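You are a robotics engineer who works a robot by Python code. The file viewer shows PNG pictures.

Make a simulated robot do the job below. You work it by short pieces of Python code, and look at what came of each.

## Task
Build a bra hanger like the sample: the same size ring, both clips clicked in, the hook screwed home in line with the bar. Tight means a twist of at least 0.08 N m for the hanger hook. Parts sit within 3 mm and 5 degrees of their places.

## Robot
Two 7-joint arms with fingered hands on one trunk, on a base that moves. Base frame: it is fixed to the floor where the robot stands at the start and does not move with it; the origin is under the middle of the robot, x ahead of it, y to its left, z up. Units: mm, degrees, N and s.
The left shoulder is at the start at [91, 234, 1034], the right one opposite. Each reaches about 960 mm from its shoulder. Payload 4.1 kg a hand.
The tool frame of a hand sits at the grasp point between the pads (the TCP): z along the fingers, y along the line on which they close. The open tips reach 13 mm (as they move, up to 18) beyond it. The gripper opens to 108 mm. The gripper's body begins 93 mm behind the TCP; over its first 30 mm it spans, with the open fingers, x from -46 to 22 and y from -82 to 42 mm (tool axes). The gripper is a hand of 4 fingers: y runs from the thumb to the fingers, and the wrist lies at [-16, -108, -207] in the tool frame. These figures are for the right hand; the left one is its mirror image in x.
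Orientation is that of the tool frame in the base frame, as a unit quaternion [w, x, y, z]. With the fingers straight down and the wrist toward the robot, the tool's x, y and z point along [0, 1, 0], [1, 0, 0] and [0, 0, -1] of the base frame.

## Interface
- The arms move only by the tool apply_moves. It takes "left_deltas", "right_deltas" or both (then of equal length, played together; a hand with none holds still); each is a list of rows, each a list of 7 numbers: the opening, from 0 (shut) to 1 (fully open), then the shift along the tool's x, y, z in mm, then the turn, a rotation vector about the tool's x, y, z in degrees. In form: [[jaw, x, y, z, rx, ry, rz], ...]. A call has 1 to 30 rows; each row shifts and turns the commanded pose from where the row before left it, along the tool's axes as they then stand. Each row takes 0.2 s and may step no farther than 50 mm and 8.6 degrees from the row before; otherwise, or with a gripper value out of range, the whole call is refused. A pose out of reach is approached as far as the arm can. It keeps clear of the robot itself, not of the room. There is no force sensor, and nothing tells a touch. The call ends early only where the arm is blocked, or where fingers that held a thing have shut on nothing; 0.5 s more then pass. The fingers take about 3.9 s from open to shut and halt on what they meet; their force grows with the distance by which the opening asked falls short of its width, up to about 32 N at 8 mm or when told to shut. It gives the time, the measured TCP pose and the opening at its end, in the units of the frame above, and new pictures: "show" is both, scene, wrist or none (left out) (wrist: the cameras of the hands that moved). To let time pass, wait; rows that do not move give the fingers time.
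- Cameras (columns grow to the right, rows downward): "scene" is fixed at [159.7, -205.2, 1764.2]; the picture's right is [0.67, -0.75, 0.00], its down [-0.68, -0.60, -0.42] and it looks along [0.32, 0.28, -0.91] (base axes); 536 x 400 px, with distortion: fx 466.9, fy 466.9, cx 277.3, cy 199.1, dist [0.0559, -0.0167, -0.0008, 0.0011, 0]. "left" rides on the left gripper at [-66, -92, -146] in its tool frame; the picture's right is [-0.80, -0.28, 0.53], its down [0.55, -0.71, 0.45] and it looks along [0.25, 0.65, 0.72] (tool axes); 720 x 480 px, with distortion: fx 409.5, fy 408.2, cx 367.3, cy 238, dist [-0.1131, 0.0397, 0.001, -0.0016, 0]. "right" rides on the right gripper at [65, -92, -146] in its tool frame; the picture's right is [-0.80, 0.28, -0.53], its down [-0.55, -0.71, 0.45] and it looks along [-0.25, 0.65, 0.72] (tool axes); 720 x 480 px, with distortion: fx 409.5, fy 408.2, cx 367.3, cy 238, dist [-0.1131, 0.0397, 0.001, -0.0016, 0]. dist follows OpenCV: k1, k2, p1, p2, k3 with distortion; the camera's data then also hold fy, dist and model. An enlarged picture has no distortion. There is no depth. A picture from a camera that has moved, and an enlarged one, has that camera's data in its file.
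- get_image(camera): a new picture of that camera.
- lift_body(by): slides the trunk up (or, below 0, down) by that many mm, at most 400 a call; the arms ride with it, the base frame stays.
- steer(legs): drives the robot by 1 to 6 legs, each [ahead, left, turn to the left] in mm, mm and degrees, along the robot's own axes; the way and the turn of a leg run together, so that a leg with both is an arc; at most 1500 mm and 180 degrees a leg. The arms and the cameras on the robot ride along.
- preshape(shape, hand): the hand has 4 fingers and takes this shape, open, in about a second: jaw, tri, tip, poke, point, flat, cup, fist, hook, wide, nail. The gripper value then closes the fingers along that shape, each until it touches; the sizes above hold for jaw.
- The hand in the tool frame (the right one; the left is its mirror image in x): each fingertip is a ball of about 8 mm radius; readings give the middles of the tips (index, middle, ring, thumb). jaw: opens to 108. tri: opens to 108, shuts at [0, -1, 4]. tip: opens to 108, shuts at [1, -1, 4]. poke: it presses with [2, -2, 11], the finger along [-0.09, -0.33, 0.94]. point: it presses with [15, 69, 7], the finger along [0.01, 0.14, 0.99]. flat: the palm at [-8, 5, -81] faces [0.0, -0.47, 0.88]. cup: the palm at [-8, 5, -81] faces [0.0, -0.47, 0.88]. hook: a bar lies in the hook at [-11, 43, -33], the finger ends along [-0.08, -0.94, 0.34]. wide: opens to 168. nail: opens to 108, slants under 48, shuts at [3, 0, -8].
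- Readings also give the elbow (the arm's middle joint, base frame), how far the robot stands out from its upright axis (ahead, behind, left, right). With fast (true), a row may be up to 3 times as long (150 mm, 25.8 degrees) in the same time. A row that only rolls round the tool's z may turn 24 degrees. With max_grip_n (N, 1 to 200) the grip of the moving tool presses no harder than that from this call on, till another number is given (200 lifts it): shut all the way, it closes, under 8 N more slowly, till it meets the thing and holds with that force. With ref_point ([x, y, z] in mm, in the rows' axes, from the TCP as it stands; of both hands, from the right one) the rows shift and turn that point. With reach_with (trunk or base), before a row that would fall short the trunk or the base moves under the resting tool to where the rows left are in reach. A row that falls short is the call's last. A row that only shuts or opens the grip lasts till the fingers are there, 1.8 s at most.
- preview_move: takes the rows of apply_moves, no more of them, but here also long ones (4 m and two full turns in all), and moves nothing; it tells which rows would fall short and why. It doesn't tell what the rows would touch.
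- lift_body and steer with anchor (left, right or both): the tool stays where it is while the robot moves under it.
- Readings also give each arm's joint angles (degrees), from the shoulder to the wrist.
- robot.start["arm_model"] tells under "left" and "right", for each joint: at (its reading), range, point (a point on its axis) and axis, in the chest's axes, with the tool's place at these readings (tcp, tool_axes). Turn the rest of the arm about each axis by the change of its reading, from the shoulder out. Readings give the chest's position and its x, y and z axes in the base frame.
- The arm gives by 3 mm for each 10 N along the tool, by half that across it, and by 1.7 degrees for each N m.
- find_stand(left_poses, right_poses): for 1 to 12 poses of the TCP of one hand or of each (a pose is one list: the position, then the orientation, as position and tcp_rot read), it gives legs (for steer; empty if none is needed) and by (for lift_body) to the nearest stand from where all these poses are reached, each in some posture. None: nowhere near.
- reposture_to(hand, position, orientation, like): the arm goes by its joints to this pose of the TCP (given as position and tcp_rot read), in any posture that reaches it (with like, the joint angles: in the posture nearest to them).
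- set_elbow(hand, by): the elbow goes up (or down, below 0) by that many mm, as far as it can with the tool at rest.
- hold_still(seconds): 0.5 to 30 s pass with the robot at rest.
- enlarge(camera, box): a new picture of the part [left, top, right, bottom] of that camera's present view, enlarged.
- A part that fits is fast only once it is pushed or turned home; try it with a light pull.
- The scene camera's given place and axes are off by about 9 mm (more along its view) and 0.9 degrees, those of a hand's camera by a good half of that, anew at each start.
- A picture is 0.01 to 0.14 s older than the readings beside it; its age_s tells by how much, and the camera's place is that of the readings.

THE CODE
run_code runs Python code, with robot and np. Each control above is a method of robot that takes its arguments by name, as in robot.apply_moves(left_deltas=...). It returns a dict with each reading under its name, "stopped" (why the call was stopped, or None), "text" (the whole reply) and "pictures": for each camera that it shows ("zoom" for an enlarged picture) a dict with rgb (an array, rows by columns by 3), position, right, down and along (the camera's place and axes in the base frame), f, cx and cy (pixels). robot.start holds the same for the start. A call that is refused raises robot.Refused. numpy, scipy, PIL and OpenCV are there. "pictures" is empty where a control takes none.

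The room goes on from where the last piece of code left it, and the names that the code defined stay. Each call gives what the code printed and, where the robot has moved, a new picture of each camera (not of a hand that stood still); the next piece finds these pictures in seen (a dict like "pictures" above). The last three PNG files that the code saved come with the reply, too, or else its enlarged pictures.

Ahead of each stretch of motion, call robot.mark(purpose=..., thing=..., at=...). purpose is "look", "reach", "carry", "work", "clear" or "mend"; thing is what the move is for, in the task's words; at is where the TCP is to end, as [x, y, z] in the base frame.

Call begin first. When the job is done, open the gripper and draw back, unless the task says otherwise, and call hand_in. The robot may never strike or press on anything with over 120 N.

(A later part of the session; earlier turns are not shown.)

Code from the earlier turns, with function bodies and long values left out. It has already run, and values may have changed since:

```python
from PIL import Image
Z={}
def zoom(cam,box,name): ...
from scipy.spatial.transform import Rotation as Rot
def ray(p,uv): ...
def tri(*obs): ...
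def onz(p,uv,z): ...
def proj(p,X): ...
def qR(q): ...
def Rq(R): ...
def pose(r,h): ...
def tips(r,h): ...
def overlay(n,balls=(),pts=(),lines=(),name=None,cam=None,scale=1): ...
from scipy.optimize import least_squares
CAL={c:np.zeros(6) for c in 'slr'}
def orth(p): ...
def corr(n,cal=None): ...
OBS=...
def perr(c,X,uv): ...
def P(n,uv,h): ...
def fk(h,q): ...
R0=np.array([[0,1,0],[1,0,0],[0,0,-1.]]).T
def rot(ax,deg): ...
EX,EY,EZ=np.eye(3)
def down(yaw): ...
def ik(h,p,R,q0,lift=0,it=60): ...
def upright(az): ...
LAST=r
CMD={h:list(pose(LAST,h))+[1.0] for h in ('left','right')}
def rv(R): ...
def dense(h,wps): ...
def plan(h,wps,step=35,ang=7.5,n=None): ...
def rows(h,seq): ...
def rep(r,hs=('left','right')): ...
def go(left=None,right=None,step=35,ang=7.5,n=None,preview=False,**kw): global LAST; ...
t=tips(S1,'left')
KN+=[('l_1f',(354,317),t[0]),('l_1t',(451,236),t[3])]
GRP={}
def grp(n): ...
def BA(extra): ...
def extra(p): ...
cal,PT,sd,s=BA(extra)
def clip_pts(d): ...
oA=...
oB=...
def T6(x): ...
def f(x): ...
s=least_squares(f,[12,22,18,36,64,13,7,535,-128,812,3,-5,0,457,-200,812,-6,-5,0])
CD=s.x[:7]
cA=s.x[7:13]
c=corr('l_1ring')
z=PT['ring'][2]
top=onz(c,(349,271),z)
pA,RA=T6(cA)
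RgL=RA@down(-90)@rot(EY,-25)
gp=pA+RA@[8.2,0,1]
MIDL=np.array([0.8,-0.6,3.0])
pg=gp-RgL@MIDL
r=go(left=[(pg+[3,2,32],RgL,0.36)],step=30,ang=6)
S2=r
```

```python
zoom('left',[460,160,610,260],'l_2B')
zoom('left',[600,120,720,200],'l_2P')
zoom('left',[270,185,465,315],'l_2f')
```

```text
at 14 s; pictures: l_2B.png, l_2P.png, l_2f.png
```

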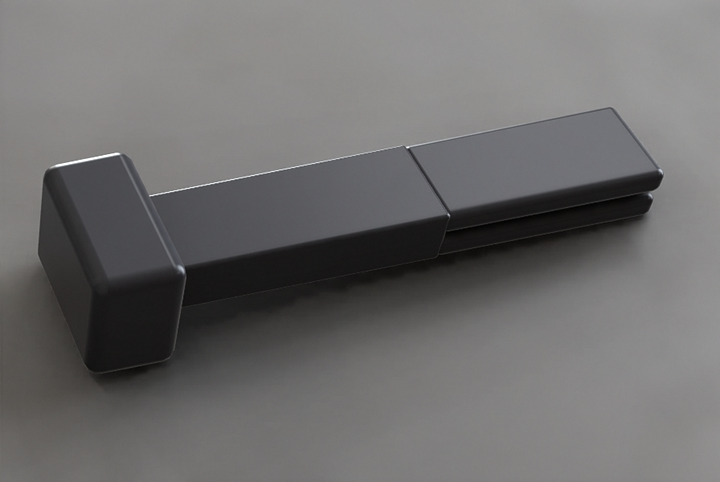

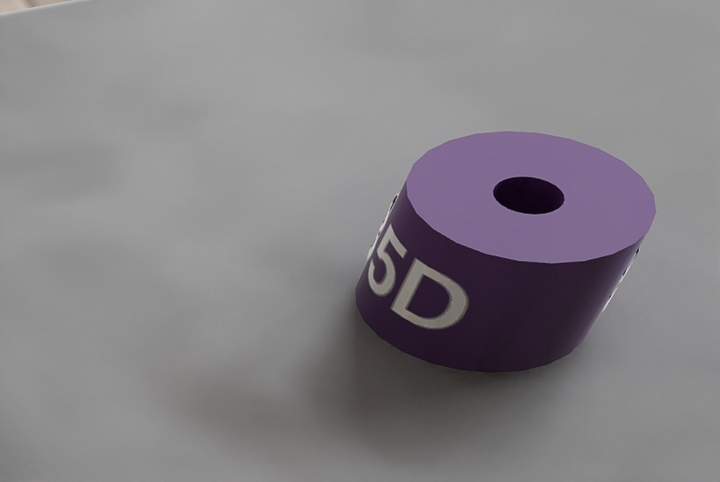

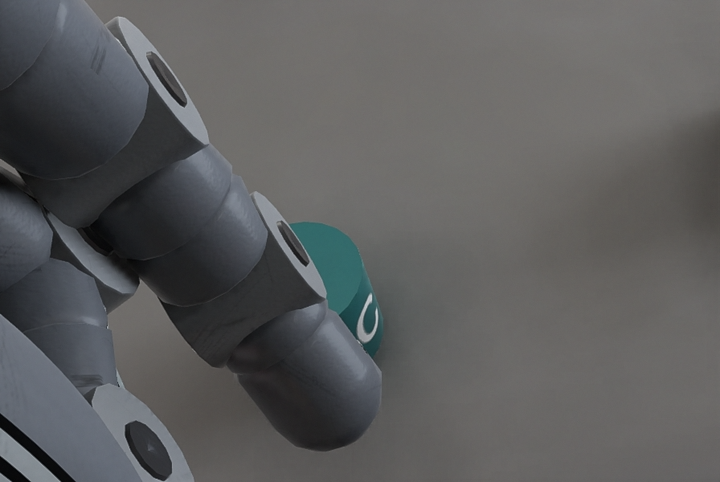

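```python
OBS['Af'].append(('l_2',(405,159)));OBS['An'].append(('l_2',(442,227)))
OBS['Bf'].append(('l_2B',(406,146)));OBS['Bn'].append(('l_2B',(449,214)))
OBS['Bb']=[('l_2B',(438,257)),('l_1B',(431,309))]
OBS['purp']=[('l_2P',(528.5,195)),('s_clipB',(103,329.5))]
OBS['q1']=[('l_2f',(168,78)),('s_2',(417,203))]
OBS['q2']=[('l_2f',(294,242)),('s_2',(377,231))]
OBS['q3']=[('l_2f',(150,449)),('s_2',(341,121))]
OBS['q4']=[('l_2',(42,418)),('s_2',(228,25))]
OBS['q5']=[('l_2',(188,424)),('s_2',(213,93))]
t=tips(S2,'left');KN+=[('l_2f',(326,395),t[0]),('s_2',(351,226),t[0]),('s_2',(232,133),t[3])]
ex0=extra
def extra(p): return ex0(p)+[(p['purp'][2]-p['ring'][2])/.2]
cal,PT,sd,s=BA(extra);CAL.update(cal)
print(cal,sd[0],s.cost,GRP)
for k in ('ring','purp','Af','An','Ah','Bh','bL','htip'): print(k,PT[k],sd[1][k],[perr(corr(n),PT[k],uv) for n,uv in OBS[k]])
print(np.linalg.norm(PT['sLtf']-PT['sRtf']))
for n,uv,X in KN: print(n,perr(corr(n),X,uv))
print(tri((corr('l_2f'),(326,395)),(corr('s_2'),(351,226))),t[0])
```

```text
{'s': array([ -0.23,   0.34,   0.1 ,   2.62,   7.67, -22.2 ]), 'l': array([ 0.35,  0.12, -0.03, -1.97, -2.06, 16.5 ]), 'r': array([ 0.1 , -0.07, -0.12,  0.77,  1.29,  4.14])} {'s': array([0.14, 0.15, 0.1 , 2.66, 2.49, 1.83]), 'l': array([0.17, 0.12, 0.11, 0.58, 0.84, 0.93]), 'r': array([0.19, 0.23, 0.15, 1.32, 1.16, 1.78])} 27.90990831295351 {'l[ 500.3   10.5 1121.8]': array([-0.04,  0.  ,  0.02, -0.11,  0.28, -0.  ]), 'l[ 561.4  105.6 1241.3]': array([ 0.02, -0.01,  0.  , -0.06, -0.09,  0.04]), 'r[ 480.3 -290.2 1274.6]': array([ 0.01, -0.  , -0.  , -0.01,  0.01,  0.01]), 'r[ 480.3 -290.7 1274.5]': array([-0.  , -0.  , -0.  , -0.01,  0.02, -0.01]), 'l[ 532.6  -36.7 1010.1]': array([ 0.03,  0.  , -0.02,  0.13, -0.27,  0.01])}
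ring [ 548.32 -196.36  816.51] [0.68 0.66 1.35] [array([-0.08,  0.21]), array([ 0.04, -0.01]), array([-0.13,  0.66])]
purp [ 335.7  -189.2   816.45] [0.75 0.82 1.34] [array([ 0.21, -0.56]), array([ 0.09, -0.12])]
Af [ 501.12 -137.65  810.04] [0.55 0.59 1.45] [array([-0.12,  0.51]), array([-0.36,  0.07]), array([ 0.05, -0.46])]
An [ 500.38 -124.31  810.06] [0.53 0.56 1.45] [array([-0.16,  0.62]), array([-0.18,  0.05]), array([ 0.12, -0.54])]
Ah [ 541.7  -129.23  817.91] [0.59 0.56 1.41] [array([-0.1 ,  0.54]), array([0.  , 0.02])]
Bh [ 463.62 -201.7   817.91] [0.63 0.75 1.4 ] [array([-0.05,  0.57]), array([ 0.05, -0.03])]
bL [757.74 114.31 799.62] [1.03 0.87 1.93] [array([ 0.07, -0.7 ]), array([ 0.04, -0.13])]
htip [619.28 200.8  808.13] [0.87 0.87 1.98] [array([-0.07, -0.02]), array([-0.14, -0.29])]
268.5303539629623
s_lhand [0.58 0.5 ]
s_lhand [ 1.03 -1.54]
s_lhand [0.09 0.16]
s_lhand [ 0.2  -1.79]
l_card [ 0.36 -0.12]
l_card [-1.17 -0.89]
l_card [0.02 0.64]
r_fing [-0.   -0.71]
r_fing [ 1.3 -0.2]
r_fing [-0.38  0.69]
s_1f [-1.47  0.39]
s_1f [-0.08  0.25]
l_1f [0.23 0.99]
l_1t [0.01 2.02]
l_2f [ 1.07 -0.78]
s_2 [-1.59 -0.41]
s_2 [-0.79  0.89]
(array([ 546.97, -154.39,  844.6 ]), [0.14, 0.14]) [ 545.4  -153.15  846.97]
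at 14 s; pictures: none, as the robot has not moved
```

```python
T=801
print(tri((corr('l_2'),(178,388)),(corr('s_2'),(232,133))),t[3])
r=go(left=[(CMD['left'][0]+[-2.3,-1.2,-33],None,0.33)],step=12)
S3=r
zoom('left',[320,260,560,420],'l_3')
zoom('scene',[318,200,408,267],'s_3')
```

```text
(array([ 546.75, -100.8 ,  846.51]), [0.23, 0.23]) [ 545.48 -100.6   845.97]
t 15.2 stopped None
left [ 544.5 -129.2  816.7] err [-0.34 -0.94  0.74] [-0.12 -0.02  0.08] w 36.8 tips [[-0.5, 25.3, 4.8], [8.5, -3.6, -51.1], [27.1, -7.3, -60.3], [2.3, -26.1, 2.8]] q [51.8, 7.2, -61.9, 60.1, 88.1, -60.4, -36.9] el [386.4, 209.8, 1116.1]
at 15 s; pictures: scene, left, l_3.png, s_3.png
```

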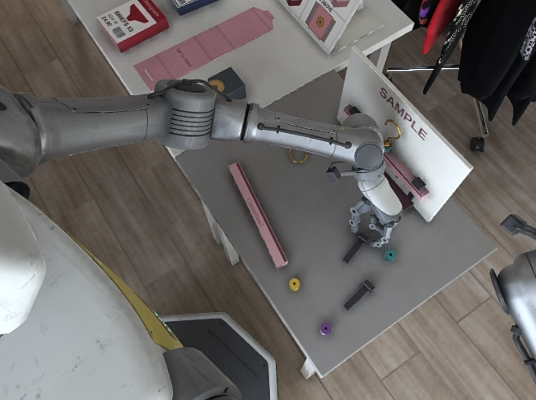

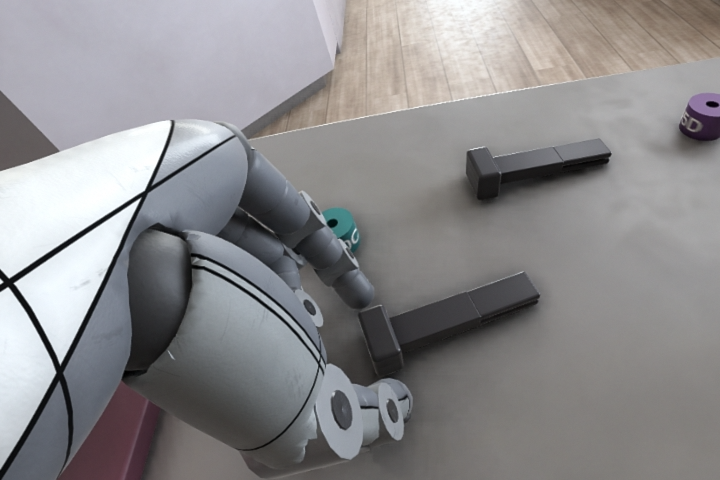

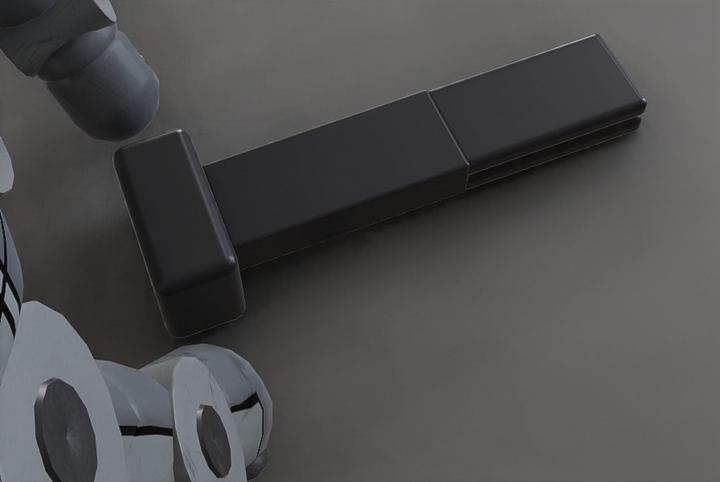

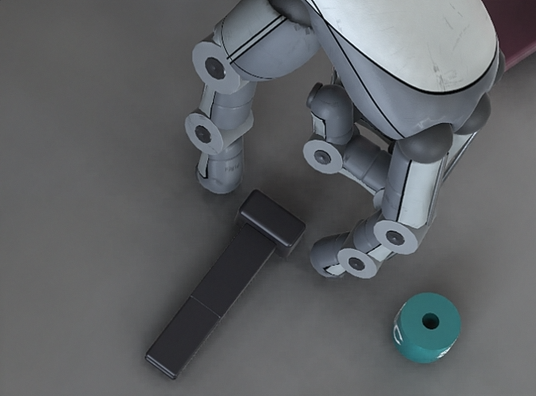

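```python
c1,c2=corr('l_3'),corr('s_3')
af=tri((c1,(427,91)),(c2,(221,317)));an=tri((c1,(469,165)),(c2,(191,295)));ah=tri((c1,(174,205)),(c2,(272,218)))
it=tri((c1,(112,94)),(c2,(330,256)));th=tri((c1,(207,408)),(c2,(219,171)))
print(af,an,ah,it,th,sep='\n')
o=ah[0]-RA@[5.9,0,8.5]
print(RA.T@(it[0]-o),RA.T@(th[0]-o),RA.T@(tips(S3,'left')[0]-o),RA.T@(tips(S3,'left')[3]-o))
```

```text
(array([ 500.95, -137.37,  810.75]), [0.18, 0.18])
(array([ 500.32, -123.97,  810.99]), [0.11, 0.11])
(array([ 541.22, -128.86,  818.55]), [0.07, 0.07])
(array([ 545.83, -153.47,  812.94]), [0.04, 0.04])
(array([ 544.7 , -102.42,  814.73]), [0.1, 0.1])
[  8.98 -24.79   2.63] [10.22 26.26  4.33] [  6.56 -25.79   2.31] [ 9.87 25.61  2.83]
at 15 s; pictures: none, as the robot has not moved
```

```python
def play(seqs,**kw):
    global LAST
    r=robot.apply_moves(**{h+'_deltas':rows(h,s) for h,s in seqs.items()},**kw)
    for h,s in seqs.items(): CMD[h]=list(s[-1])
    LAST=r
    if r['stopped']: print(r['text'])
    rep(r,list(seqs));return r
p,R,j=CMD['left'];p=p+[-0.8,0,-1.6]
r=play({'left':[(p,R,0.28),(p,R,0.0),(p,R,0.0)]},max_grip_n=18)
S4=r
zoom('left',[320,260,560,420],'l_4')
zoom('scene',[318,200,408,267],'s_4')
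```

```text
t 17.0 stopped None
left [ 544.  -128.4  814. ] err [-0.04 -0.14 -0.36] [-0.12 -0.13  0.08] w 21.9 tips [[-0.2, 17.4, 3.8], [9.3, -3.5, -58.0], [27.3, -6.5, -65.5], [-0.1, -16.1, 1.7]] q [51.7, 7.2, -61.9, 60.1, 87.9, -60.3, -36.9] el [387.8, 213.8, 1119.5]
at 17 s; pictures: scene, left, l_4.png, s_4.png
```

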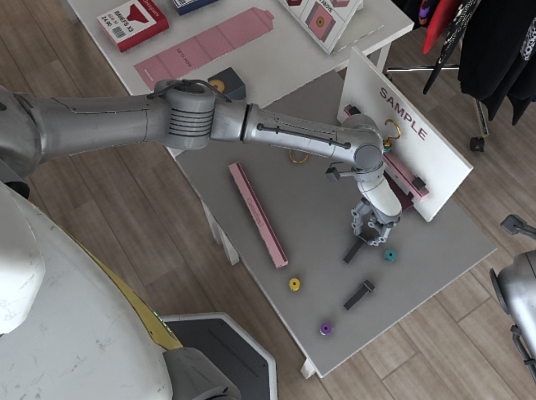

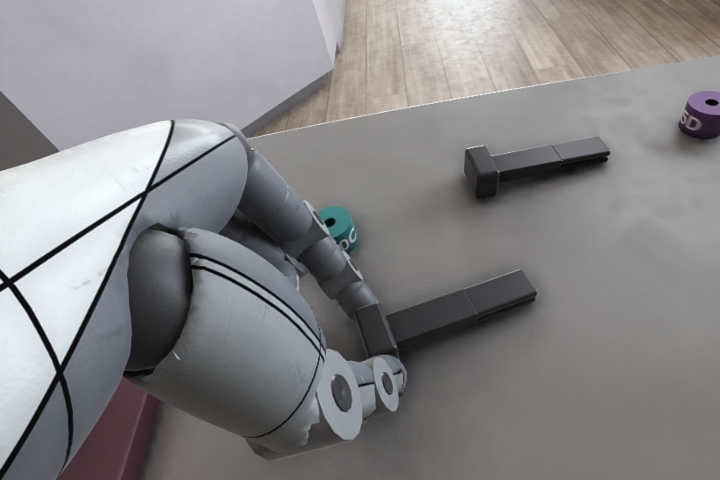

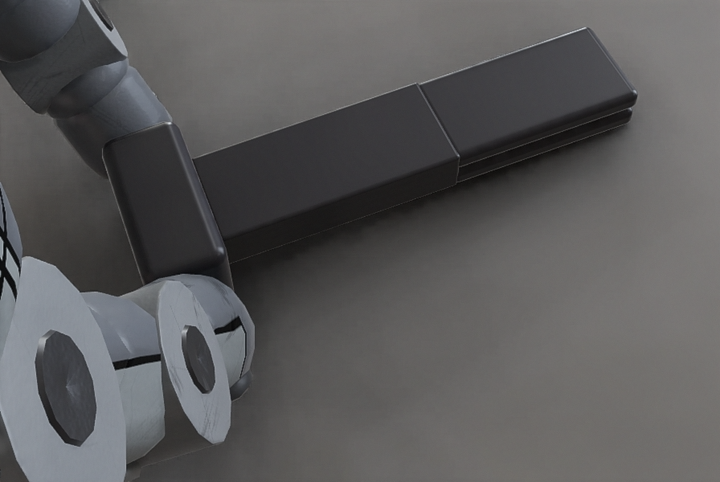

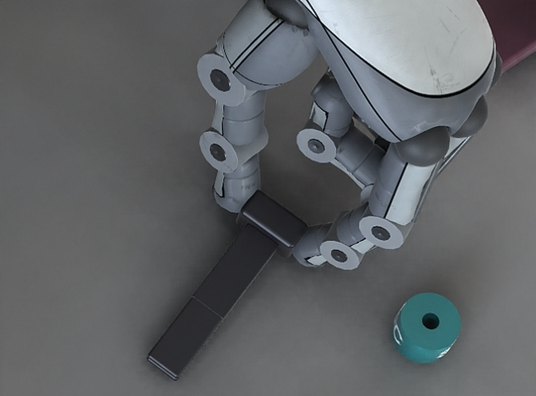

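```python
T=801.3
a=P('s_barL',(169,82),18);b=P('s_barL',(229,58),18);c=P('s_barR',(284,183),18);d=P('s_barR',(220,215),18)
print(a,b,c,d,np.linalg.norm(a-b),np.linalg.norm(b-c),np.linalg.norm(c-d))
BC=(a+b+c+d)/4-[0,0,9];v=(a+b-c-d);v/=np.linalg.norm(v);u=np.cross(v,EZ);BY=np.degrees(np.arctan2(u[1],u[0]));RB=rot(EZ,BY)
print(BC,BY,[RB.T@(P(n,uv,12)-BC) for n,uv in [('s_barR',(182,144)),('s_barR',(199,178)),('s_barL',(190,130)),('s_barL',(204,160))]])
pL,RL,_=CMD['left']
oc=RL.T@(o-pL);Rc=RL.T@RA
def Lfor(co,cR):
    R=cR@Rc.T;return co-R@oc,R
p1,R1=Lfor(BC+RB@[12.8+63.5+12,108.5,8],RB)
pR=BC+RB@[0,18,70]
print(p1,pR)
wl=[(pL+[0,6,25],RL,None),((pL+p1)/2+[0,0,45],RL@Rot.from_rotvec(np.radians(rv(RL.T@R1))/2).as_matrix(),None),(p1,R1,None)]
wr=[([480,-130,1020],down(-12),0.7),(pR,down(BY),0.45)]
go(left=wl,right=wr,preview=True)
```

```text
[472.13 214.77 819.3 ] [495.84 204.47 819.3 ] [389.92 -40.79 819.3 ] [365.66 -31.41 819.3 ] 25.850343718557436 267.1606993372167 26.01779121741067
[430.89  86.76 810.3 ] -23.3722416398627 [array([ -13.42, -102.6 ,    3.  ]), array([ -13.24, -116.93,    3.  ]), array([-12.95, 113.64,   3.  ]), array([-13.13,  99.  ,   3.  ])]
[562.89 148.44 822.4 ] [438.03 103.28 880.3 ]
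18 every row is in reach
left fingertips at the last pose, as now bent (base frame): [[554.0, 133.0, 819.0], [594.0, 139.0, 871.0], [614.0, 134.0, 872.0], [568.0, 164.0, 821.0]]
right fingertips at the last pose, as now bent (base frame): [[497.0, 87.0, 876.0], [490.0, 70.0, 876.0], [483.0, 53.0, 880.0], [379.0, 121.0, 878.0]]
at 17 s; pictures: scene
```

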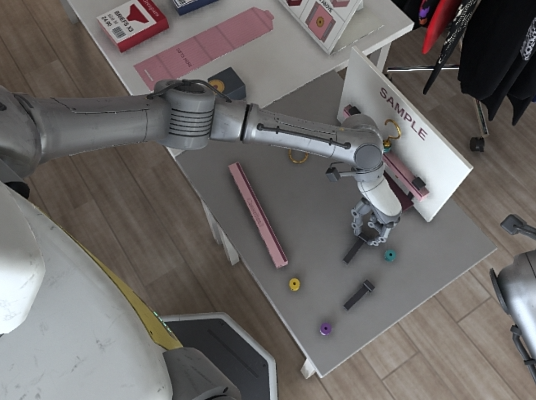

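```python
robot.mark(purpose='carry',thing='clip',at=[float(x) for x in p1])
r=go(left=wl,right=wr);S5=r
```

```text
t 21.9 stopped None
left [563.2 148.2 822.9] err [ 0.31 -0.24  0.5 ] [ 0.01 -0.11  0.07] w 22.4 tips [[0.2, 17.9, 3.3], [9.7, -3.5, -63.7], [27.7, -4.6, -70.5], [-0.1, -16.1, 2.0]] q [52.9, 23.7, -59.1, 52.2, 101.2, -90.5, -75.6] el [402.1, 316.1, 1150.5]
right [438.4 103.2 881.3] err [ 0.37 -0.08  1.  ] [-0.41  0.   -0.04] w 49.6 tips [[9.4, 32.4, 4.8], [-10.1, 31.7, 4.0], [-27.0, 33.6, 0.3], [-3.2, -31.9, 2.7]] q [48.5, 5.7, -91.5, 103.3, 16.5, -113.4, 126.9] el [361.8, -209.8, 1087.4]
at 22 s; pictures: scene, right, left
```

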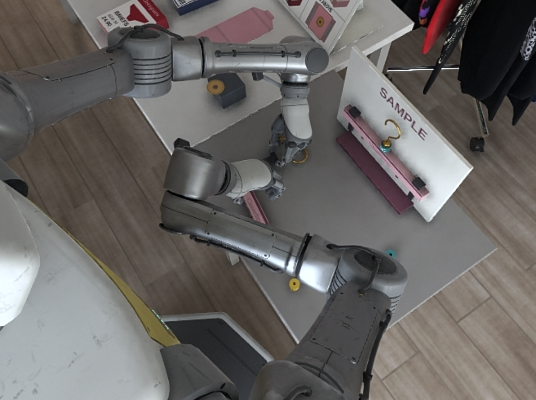

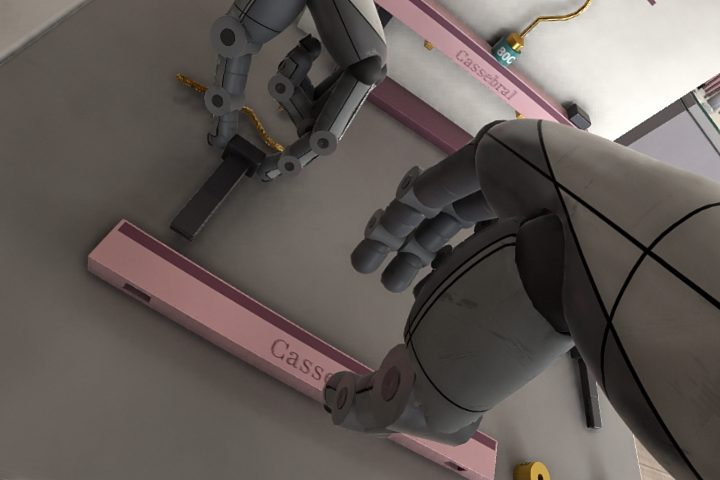

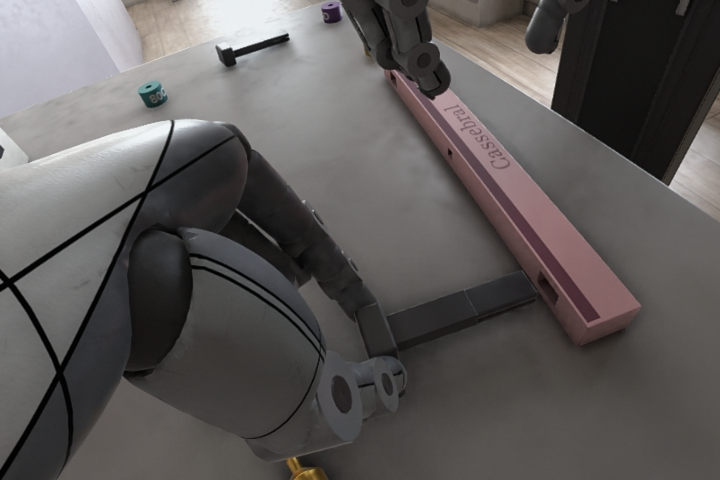

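```python
def zoom(cam,box,name,gain=1):
    r=robot.enlarge(camera=cam,box=[int(round(x)) for x in box]);p=r['pictures']['zoom'];Z[name]=p
    im=p['rgb'] if gain==1 else (255*(p['rgb']/255.)**(1/gain)).astype(np.uint8)
    Image.fromarray(im).save(name+'.png');return p
zoom('left',[455,230,650,360],'l_5',1.4)
zoom('right',[75,175,285,315],'r_5',1.4)
zoom('left',[375,65,540,175],'l_5m',1.4)
```

```text
at 22 s; pictures: l_5.png, r_5.png, l_5m.png
```

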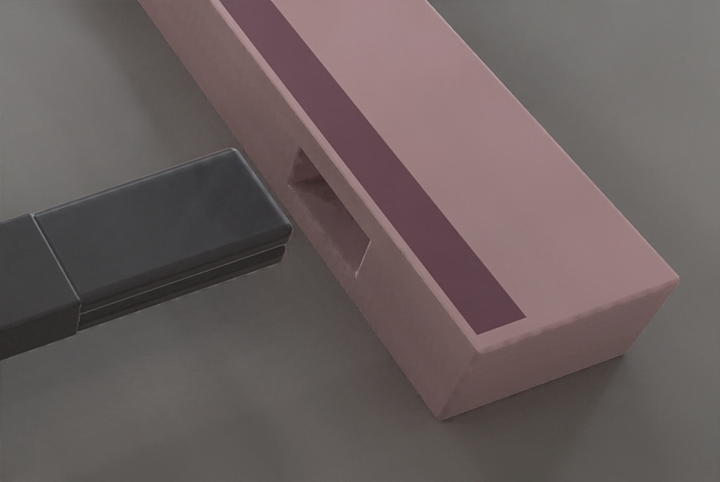

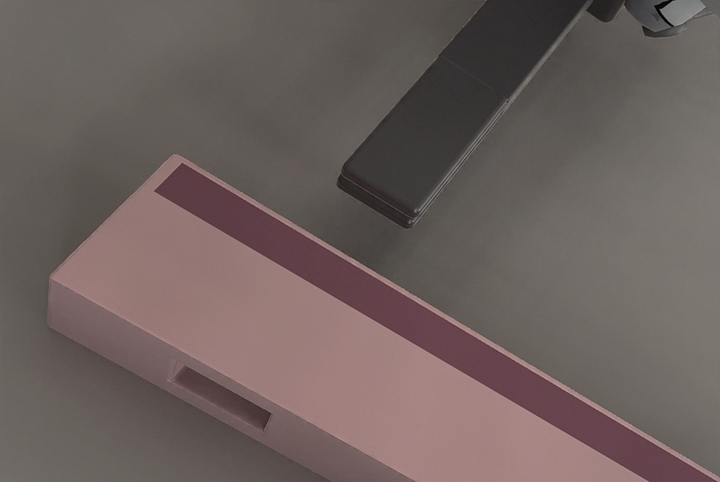

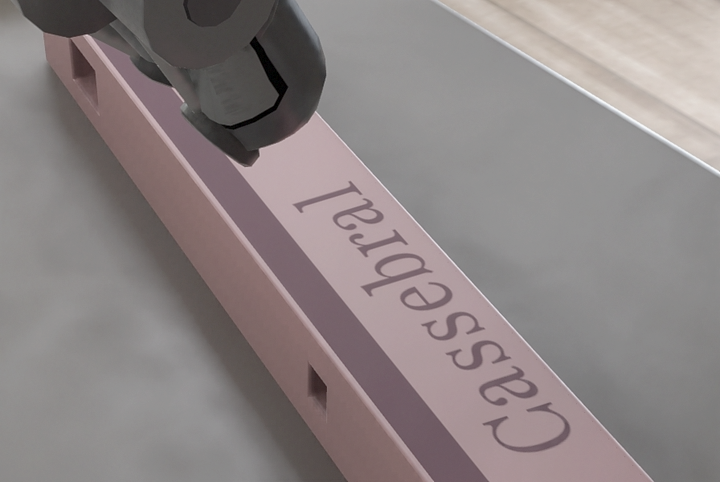

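```python
zoom('right',[440,0,620,120],'r_5s',1.2)
zoom('right',[430,380,610,480],'r_5e',1.4)
zoom('right',[160,60,355,190],'r_5h',1.4)
```

```text
at 22 s; pictures: r_5s.png, r_5e.png, r_5h.png
```

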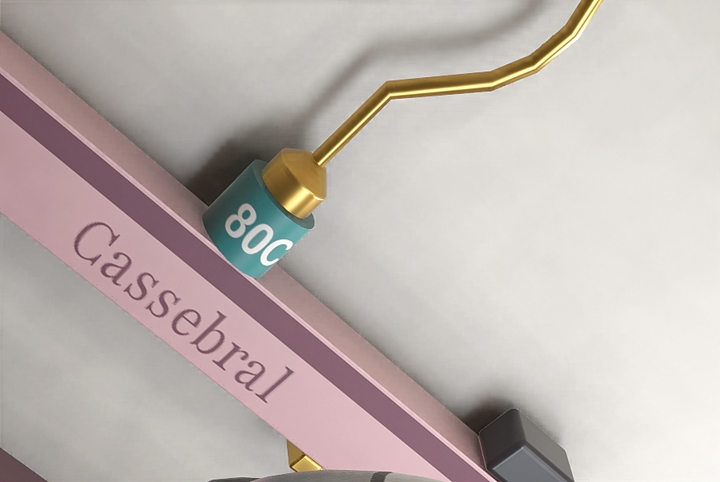

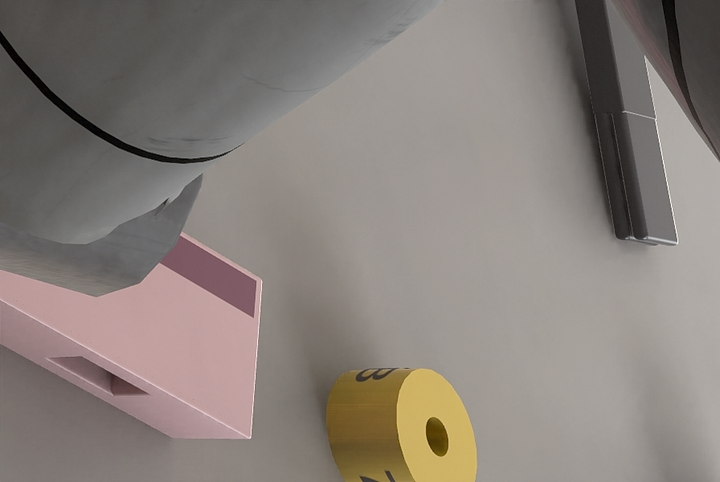

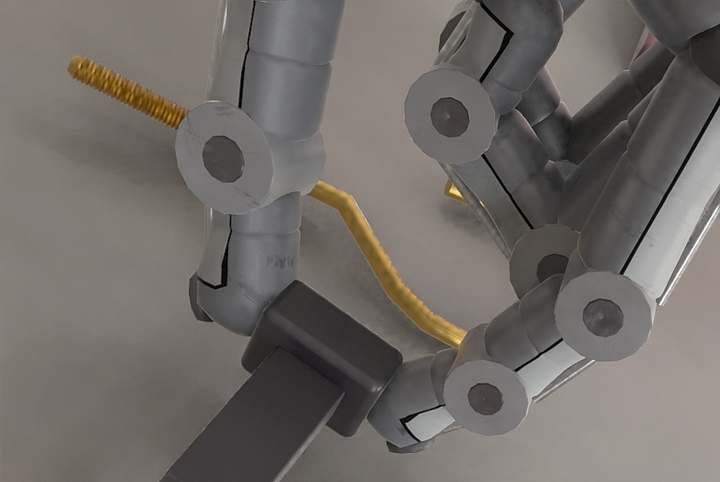

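```python
OBS['stLt']=[('l_5',(477,335)),('r_5',(182,163)),('s_barL',(228,62))]
OBS['stLb']=[('l_5',(527,317)),('r_5',(154,191)),('s_barL',(213,68))]
OBS['Lfb']=[('l_5',(680,279)),('r_5',(50,277)),('s_barL',(169,82))]
OBS['Lbb']=[('l_5',(624,354)),('r_5',(48,326))]
OBS['stRt']=[('r_5e',(257,280)),('s_barR',(280,181))]
OBS['stRb']=[('r_5e',(254,318)),('s_barR',(265,189))]
OBS['Rfb']=[('r_5e',(251,439)),('s_barR',(220,215))]
OBS['Rbb']=[('r_5e',(171,438)),('s_barR',(222,229))]
OBS['yel']=[('r_5e',(437,437)),('s_barR',(324,316.5))]
OBS['Bn'].append(('r_5e',(622,111)));OBS['Bf'].append(('r_5e',(656,119)))
OBS['htip'].append(('r_5h',(72,66)));OBS['helb'].append(('r_5h',(346,201)))
OBS['c5n']=[('l_5',(80,302)),('r_5',(439,56))];OBS['c5f']=[('l_5',(32,213)),('r_5',(508,100))]
for k in ('card','p3','q3','shend'): OBS.pop(k)
ex1=extra
def extra(p): return ex1(p)+[(p['yel'][2]-p['ring'][2])/.2,(p['stLt'][2]-p['stRt'][2])/.2,(p['stLb'][2]-p['stRb'][2])/.2,(p['stLb'][2]-p['stLt'][2])/.2]
cal,PT,sd,s=BA(extra);CAL.update(cal)
print(cal,sd[0],s.cost,GRP)
for k in ('ring','purp','yel','stLt','stLb','stRt','Lfb','Lbb','Rbb','Bn','c5n','c5f','htip','helb'): print(k,PT[k],[perr(corr(n),PT[k],uv) for n,uv in OBS[k]])
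for n,uv,X in KN: print(n,perr(corr(n),X,uv),end=';')
```

```text
{'s': array([ -0.25,   0.46,   0.25,   0.12,   7.47, -24.1 ]), 'l': array([ 0.39,  0.16,  0.09, -1.44, -2.03, 16.4 ]), 'r': array([-0.05, -0.  , -0.13,  1.27,  1.45,  4.03])} {'s': array([0.13, 0.1 , 0.08, 1.89, 2.37, 1.23]), 'l': array([0.16, 0.11, 0.11, 0.53, 0.82, 0.73]), 'r': array([0.14, 0.09, 0.07, 0.74, 0.83, 0.69])} 37.68254323405458 {'l[ 500.3   10.5 1121.8]': array([-0.05, -0.  ,  0.04, -0.23,  0.35,  0.03]), 'l[ 561.4  105.6 1241.3]': array([ 0.04, -0.  , -0.02, -0.03, -0.26,  0.04]), 'r[ 480.3 -290.2 1274.6]': array([ 0.02, -0.03, -0.  , -0.13, -0.04, -0.07]), 'r[ 480.3 -290.7 1274.5]': array([-0.  , -0.01,  0.  , -0.03,  0.01, -0.01]), 'l[ 532.6  -36.7 1010.1]': array([ 0.02, -0.02, -0.  , -0.  , -0.14,  0.16]), 'l[602.5 231.2 982.9]': array([ 0.  ,  0.04, -0.01,  0.44, -0.03, -0.19]), 'r[ 380.7  201.6 1027. ]': array([-0.02,  0.05, -0.  ,  0.23,  0.14,  0.08])}
ring [ 547.87 -197.08  815.19] [array([-0.08,  0.22]), array([-0.41, -0.05]), array([-0.3 ,  0.82])]
purp [ 334.46 -189.24  815.18] [array([-0.22, -0.17]), array([ 0.08, -0.01])]
yel [362.3  -82.71 815.12] [array([0.61, 0.34]), array([-0.03, -0.15])]
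stLt [495.15 204.55 817.44] [array([ 0.79, -0.05]), array([0.62, 0.22]), array([-0.02, -0.18])]
stLb [489.34 207.06 817.42] [array([ 0.75, -0.04]), array([0.52, 0.31]), array([ 0.14, -0.21])]
stRt [389.13 -39.05 817.53] [array([0.31, 0.31]), array([0.15, 0.16])]
Lfb [473.02 216.04 816.9 ] [array([0.8 , 0.05]), array([0.62, 0.24]), array([-0.04, -0.02])]
Lbb [473.13 216.01 798.73] [array([ 0.71, -0.01]), array([0.5 , 0.21])]
Rbb [365.7  -31.19 798.33] [array([0.51, 0.14]), array([-0.29,  0.2 ])]
Bn [ 422.67 -190.59  809.16] [array([-0.35,  0.73]), array([0.09, 0.03]), array([-0.13,  0.02]), array([0.81, 0.45])]
c5n [524.95 171.86 820.84] [array([0.7 , 0.07]), array([0.61, 0.26])]
c5f [519.53 159.54 821.01] [array([ 0.57, -0.04]), array([0.44, 0.26])]
htip [619.26 200.01 808.98] [array([ 0.05, -0.05]), array([-0.02, -0.69]), array([0.54, 0.36])]
helb [614.31 145.76 806.79] [array([ 0.09, -0.1 ]), array([ 0.05, -0.69]), array([0.42, 0.29])]
s_lhand [0.03 0.78];s_lhand [ 0.46 -1.22];s_lhand [-0.48  0.53];s_lhand [ 0.12 -1.43];l_card [-0.32  0.02];l_card [-1.83 -0.72];l_card [-0.63  0.85];r_fing [-0.77 -1.44];r_fing [ 0.52 -0.94];r_fing [-1.19 -0.06];s_1f [-1.56 -0.23];s_1f [-0.05 -0.16];l_1f [-0.39  1.11];l_1t [-0.48  2.05];l_2f [ 0.45 -0.67];s_2 [-1.59 -1.4 ];s_2 [-0.78  0.09];
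at 22 s; pictures: none, as the robot has not moved
```

```python
def bar_pts(d):
    LB,HB,TB,VS,SW,ST,s1,s2,sl,hs=d;m={}
    for e,sv in (('L',1),('R',-1)):
        for f_,sw in (('f',1),('b',-1)):
            for t_,su in (('t',1),('b',-1)):
                m[e+f_+t_]=(su*HB/2,sv*LB/2,sw*TB/2)
                for io,so in (('o',1),('i',-1)): m['sl'+e+f_+t_+io]=(su*HB/2,sv*(VS+so*SW/2),sw*ST/2)
            m['h'+e+f_]=(HB/2,sv*hs/2,sw*hs/2)
        m['st'+e+'t']=(s1,sv*sl,TB/2);m['st'+e+'b']=(s2,sv*sl,TB/2)
    return {k:np.array(x) for k,x in m.items()}
oBar=[('l_5',dict(stLt=(477,335),stLb=(527,317),Lfb=(681,279),Lft=(478,351),Lbb=(624,354),Lbt=(441,421),slLfti=(302,146),slLbti=(287,184),slLfto=(372,241),slLbto=(356,279))),
('r_5',dict(stLt=(182,163),stLb=(154,191),Lfb=(50,277),Lft=(177,153),Lbb=(48,326),slLfbo=(171,357),slLfbi=(273,413),slLbbi=(266,433),slLbbo=(166,379))),
('l_5m',dict(hRf=(308,361),hRb=(307,399),hLf=(328,387),hLb=(326,424),slRfto=(71,38),slRbto=(73,81),slRfti=(96,72),slRbti=(98,114))),
('r_5e',dict(stRt=(257,280),stRb=(254,318),Rfb=(251,439),Rbb=(171,438),Rft=(263,279),slRbbi=(46,358),slRfbi=(81,356),slRfbo=(150,394),slRbbo=(112,395))),
('s_barL',dict(stLt=(228,62),stLb=(213,68),Lfb=(169,82))),('s_barR',dict(stRt=(280,181),stRb=(265,189),Rfb=(220,215),Rbb=(222,229)))]
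oC=[('l_5',dict(snt=(80,302),sft=(32,213),snb=(77,336),tft=(237,147),tnt=(295,226),tnb=(284,262))),('r_5',dict(snt=(439,56),sft=(508,100),tnt=(340,171),tft=(415,215),tnb=(335,187))),('r_5h',dict(hnl=(296,277),hfl=(405,354),hnr=(266,313),hfr=(378,392)))]
def fit(objs,fixg=None,sg=(.15,.8),verbose=True):
    # objs: list of (model function or dict, dims0 or None, pose0, obs, prior sigmas)
    gs=sorted({grp(n) for o in objs for n,d in o[3]}-{None,fixg})
    x0=np.concatenate([np.r_[np.zeros(6),o[1] if o[1] is not None else []] for o in objs]+[np.zeros(6*len(gs))])
    def un(x):
        out=[];i=0
        for o in objs:
            k=len(o[1]) if o[1] is not None else 0
            p0,Rr=o[2];out.append((p0+Rr@x[i:i+3],Rr@Rot.from_rotvec(np.radians(x[i+3:i+6])).as_matrix(),x[i+6:i+6+k],x[i:i+6]));i+=6+k
        return out,{g:x[i+6*j:i+6*j+6] for j,g in enumerate(gs)}
    def f(x,show=False):
        out,ge=un(x);res=[]
        for o,(p,R,d,dx) in zip(objs,out):
            m=o[0](d) if callable(o[0]) else o[0]
            for n,ob in o[3]:
                c=corr(n,{n[0]:CAL[n[0]]+ge.get(grp(n),0)})
                for k,uv in ob.items():
                    e=perr(c,p+R@m[k],uv);res+=list(e/(.3 if n[0]=='s' else .2))
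                    if show and np.linalg.norm(e)>.45: print('  resid',n,k,e)
            res+=list(dx/np.array(o[4]))
        for g in gs: res+=list(ge[g]/np.repeat(sg,3))
        return np.array(res)
    s=least_squares(f,x0,loss='soft_l1',f_scale=2);f(s.x,verbose);out,ge=un(s.x);GE.update(ge)
    if fixg: GE[fixg]=np.zeros(6)
    if verbose: print('  groups',ge)
    return [o[:3] for o in out]
GE={}
def cg(n): return corr(n,{n[0]:CAL[n[0]]+GE.get(grp(n),0)})
CM={k:np.array(x) for k,x in clip_pts(CD*1.005).items()}
pL,RL=pose(S5,'left')
(B,Cl)=fit([(bar_pts,[268,26,18,108.5,15,9,12,6,133,6],(BC,RB),oBar,[9,9,9,.02,.05,5]),(CM,None,(pL+RL@oc,RL@Rc),oC,[9,9,9,5,5,5])])
print(B[0],rv(B[1]),B[2]);print('clip in bar',B[1].T@(Cl[0]-B[0]),rv(B[1].T@Cl[1]),'tip',B[1].T@(Cl[0]+Cl[1]@[-63.8,0,0]-B[0]))
BD=B[2];BM=bar_pts(BD);BC,RB=B[:2]
```

```text
resid l_5m slRfto [-0.47 -0.21]
  resid l_5m slRbti [0.3  0.44]
  resid s_barR Rbb [-0.59 -0.09]
  resid l_5 tnt [0.14 0.43]
  resid r_5 tnt [ 0.24 -0.47]
  groups {'l[602.5 231.2 982.9]': array([ 0.07,  0.08, -0.  ,  0.64,  0.05,  0.29]), 'r[ 380.7  201.6 1027. ]': array([-0.06, -0.01, -0.05,  0.5 ,  0.09,  0.29])}
[431.07  87.38 808.11] [ -0.    -0.02 -23.49] [269.06  25.82  18.5  108.    15.76   8.86  11.99   5.65 132.85   6.98]
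clip in bar [ 87.87 108.05   9.9 ] [ 0.49 -1.43  0.09] tip [ 24.09 107.96   8.31]
at 22 s; pictures: none, as the robot has not moved
```

```python
def moved(h,cur,new):
    # commanded pose that takes a held thing from pose cur to pose new
    D=new[1]@cur[1].T
    return new[0]+D@(CMD[h][0]-cur[0]),D@CMD[h][1]
p2,R2=moved('left',Cl,(BC+RB@[12.9+63.8+4,108,0.2],RB))
pR=BC+RB@[0,18,5.3]
robot.mark(purpose='reach',thing='bar',at=[float(x) for x in pR])
r=go(left=[(p2,R2,None)],right=[(pR,RB@R0,0.4)],step=16)
p,R,j=CMD['right']
r=play({'right':[(p,R,0.0),(p,R,0.0)]},max_grip_n=30);S6=r
zoom('left',[455,230,650,360],'l_6',1.4)
def zat(cam,X,w,name,gain=1.4):
    n=cam[0]+'_cur';Z[n]=robot.get_image(camera=cam)['pictures'][cam]
    uv=proj(corr(n),X)[0];H,W=Z[n]['rgb'].shape[:2];h=w*H/W
    x=np.clip(uv[0]-w/2,0,W-w);y=np.clip(uv[1]-h/2,0,H-h)
    return zoom(cam,[x,y,x+w,y+h],name,gain)
zat('right',BC+RB@[18,110,0],240,'r_6')
```

```text
t 23.5 stopped None
left [557.9 151.1 812.9] err [ 1.5  -0.13  0.43] [-0.18 -0.04  0.02] w 23.0 tips [[0.2, 17.9, 3.3], [9.7, -3.5, -63.7], [27.7, -4.6, -70.5], [-0.1, -16.1, 2.0]] q [52.7, 22.1, -59.1, 48.6, 101.3, -91.4, -77.6] el [399.7, 306.8, 1148.7]
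right [437.8 103.7 814.7] err [-0.44 -0.19  1.29] [-0.41  0.02  0.08] w 42.4 tips [[8.0, 29.2, 2.7], [-9.8, 28.8, 4.7], [-26.7, 29.5, 0.4], [-1.6, -29.3, 2.9]] q [45.9, 4.4, -96.5, 93.5, 14.0, -104.3, 128.7] el [345.1, -203.3, 1072.9]
t 25.4 stopped None
right [437.7 104.  814.6] err [-0.54  0.11  1.19] [-0.41  0.02  0.08] w 19.9 tips [[6.9, 17.1, 4.1], [-10.0, 16.0, 2.7], [-28.1, 16.2, 0.0], [-1.4, -19.5, 2.4]] q [45.9, 4.4, -96.5, 93.5, 13.9, -104.3, 128.8] el [345.1, -203.3, 1072.9]
at 25 s; pictures: scene, right, left, l_6.png, r_6.png
```

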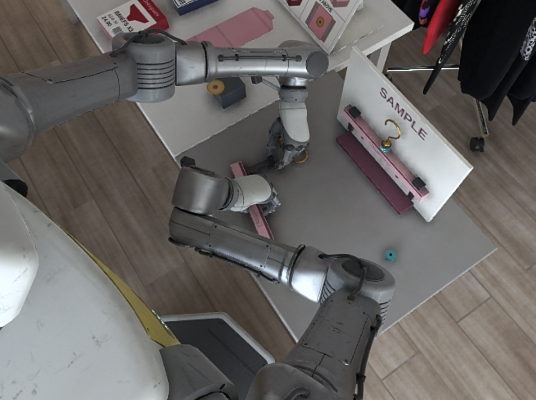

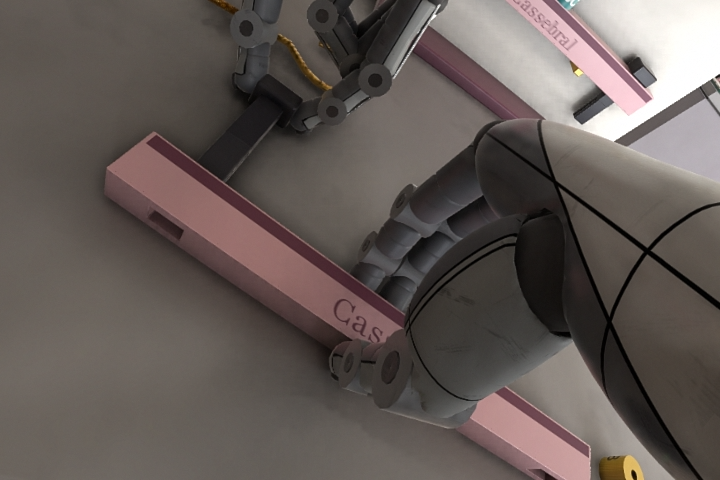

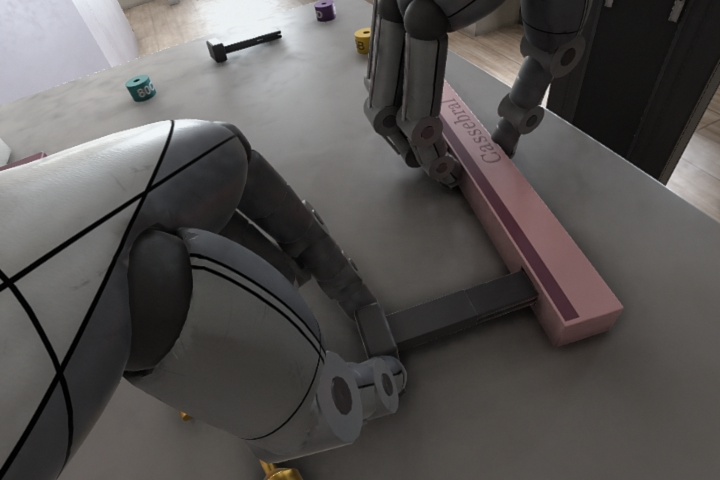

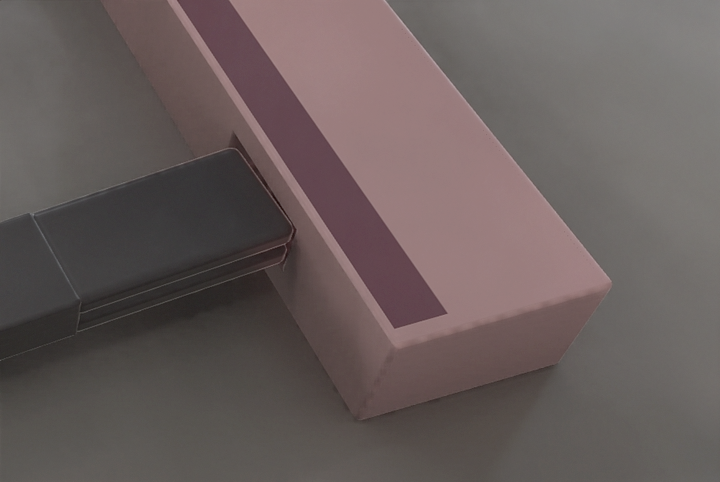

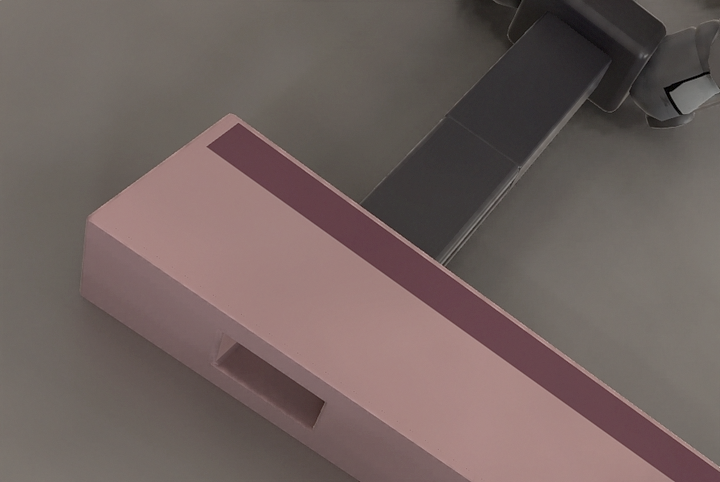

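```python
Z['r_6w']=seen['right']
oBar=[('l_6',dict(stLt=(395,328),stLb=(448,313),Lfb=(613,284),Lft=(396,346),Lbb=(557,365),Lbt=(360,421),slLfti=(234,131),slLbto=(283,273))),
('r_6',dict(stLt=(238,123),stLb=(206,147),Lfb=(86,219),Lft=(232,112),Lbb=(80,293),slLfbo=(221,331),slLfbi=(327,403),slLbbi=(314,431),slLbbo=(213,364))),('r_6w',dict(Rft=(591,444)))]
oC=[('l_6',dict(snt=(80,301),sft=(31,212),snb=(77,336),tft=(237,146),tnt=(296,226),tnb=(285,262))),('r_6',dict(snt=(445,115),sft=(520,166),hfl=(668,28)))]
def rel(B,Cl):
    print('bar',B[0],rv(B[1]));print('clip in bar',B[1].T@(Cl[0]-B[0]),rv(B[1].T@Cl[1]),'tip',B[1].T@(Cl[0]+Cl[1]@[-63.8,0,0]-B[0]))
(B,Cl)=fit([(BM,None,(BC,RB),oBar,[9,9,9,1,3,5]),(CM,None,(BC+RB@[80.7,108,0.2],RB),oC,[9,9,9,1,1,1])])
rel(B,Cl)
```

```text
resid l_6 Lbt [-0.48  0.09]
  resid r_6 Lbb [0.08 0.47]
  groups {'l[599.6 232.8 973.8]': array([ 0.04,  0.05, -0.05,  1.22, -0.01, -0.19]), 'r[378.7 203.  960.9]': array([ 0.02,  0.09,  0.11,  0.57, -0.43,  0.82])}
bar [428.89  87.59 809.88] [ -0.26  -0.74 -26.35]
clip in bar [ 76.97 111.96  -0.51] [0.55 1.38 2.77] tip [ 13.26 108.87   1.01]
at 25 s; pictures: none, as the robot has not moved
```

```python
BC,RB=B[:2]
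pa,Ra=moved('left',Cl,(BC+RB@[12.9+63.8+0.8,108,0],RB))
u=RB[:,0]
robot.mark(purpose='work',thing='clip',at=[float(x) for x in pa-64*u])
r=play({'left':[(pa,Ra,0),(pa-1.5*u,Ra,0),(pa-5*u,Ra,0),(pa-11*u,Ra,0),(pa-18*u,Ra,0),(pa-24*u,Ra,0)]});S7=r
zoom('left',[350,220,590,380],'l_7',1.4)
zat('right',BC+RB@[14,110,0],240,'r_7')
```

```text
t 27.1 stopped None
left [533.4 157.4 813.3] err [-0.03 -0.31  0.43] [0.11 0.18 0.17] w 22.5 tips [[-0.8, 17.8, 3.3], [9.7, -3.5, -63.7], [27.7, -4.6, -70.5], [-0.1, -16.1, 2.0]] q [50.0, 27.3, -61.1, 60.3, 102.2, -89.5, -74.8] el [390.4, 342.3, 1143.2]
at 27 s; pictures: scene, left, l_7.png, r_7.png
```

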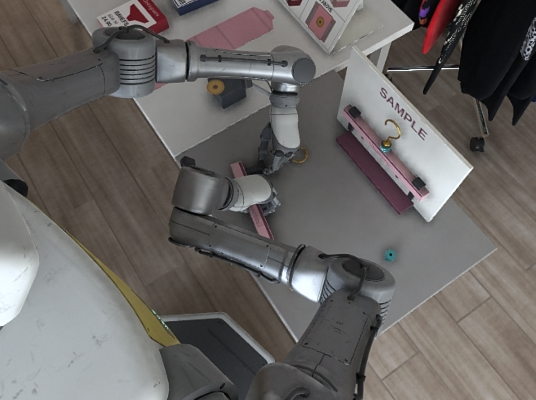

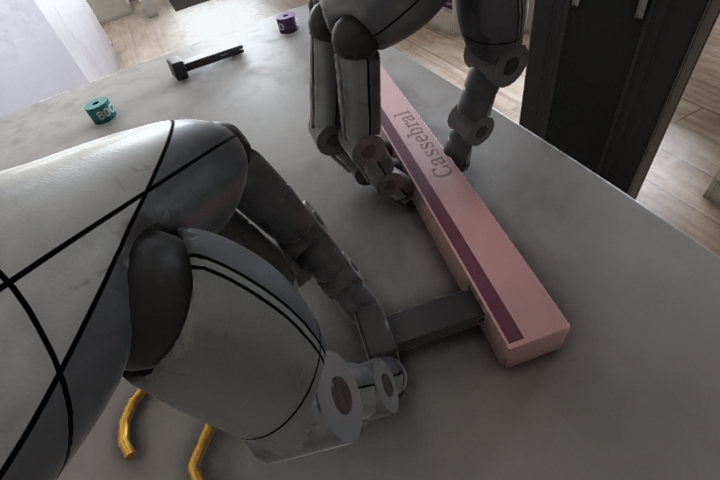

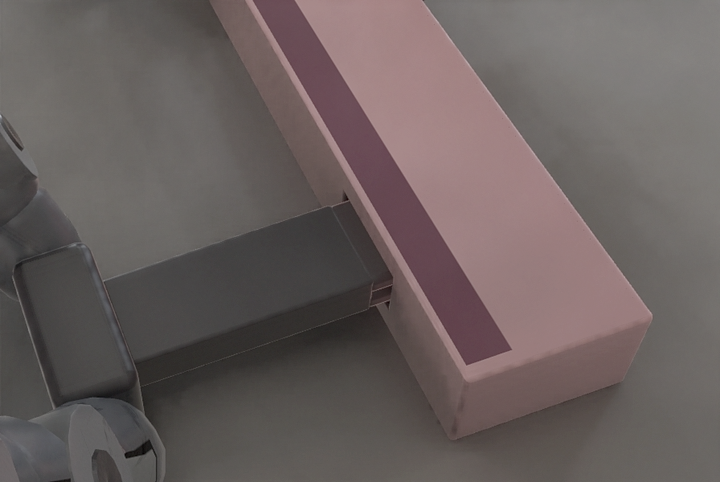

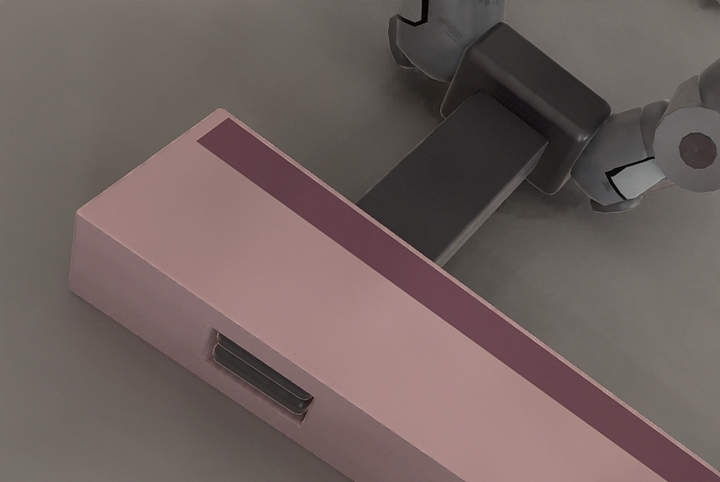

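```python
r=go(left=[(CMD['left'][0]-31*u+[0,0,-0.3],None,None)],right=[(CMD['right'][0]+[0,0,-5],None,None)],step=8);S8=r
zoom('left',[330,240,570,400],'l_8',1.4)
zat('right',BC+RB@[14,110,0],300,'r_8')
```

```text
t 29.4 stopped None
left [506.1 170.5 813.5] err [ 0.44 -0.97  1.34] [0.11 0.18 0.17] w 22.5 tips [[-0.8, 17.8, 3.3], [9.7, -3.5, -63.7], [27.7, -4.6, -70.5], [-0.1, -16.1, 2.0]] q [46.7, 31.7, -60.9, 69.2, 101.9, -88.1, -71.6] el [370.0, 377.1, 1136.5]
right [438.1 104.2 812.8] err [-0.14  0.31  4.39] [-0.34 -0.07 -0.02] w 18.9 tips [[9.2, 16.1, 3.6], [-9.9, 15.6, 4.9], [-28.4, 16.4, -0.2], [-1.0, -19.6, 2.9]] q [45.7, 4.2, -96.5, 93.2, 13.8, -104.2, 128.7] el [343.8, -200.6, 1069.3]
at 29 s; pictures: scene, left, l_8.png, r_8.png
```

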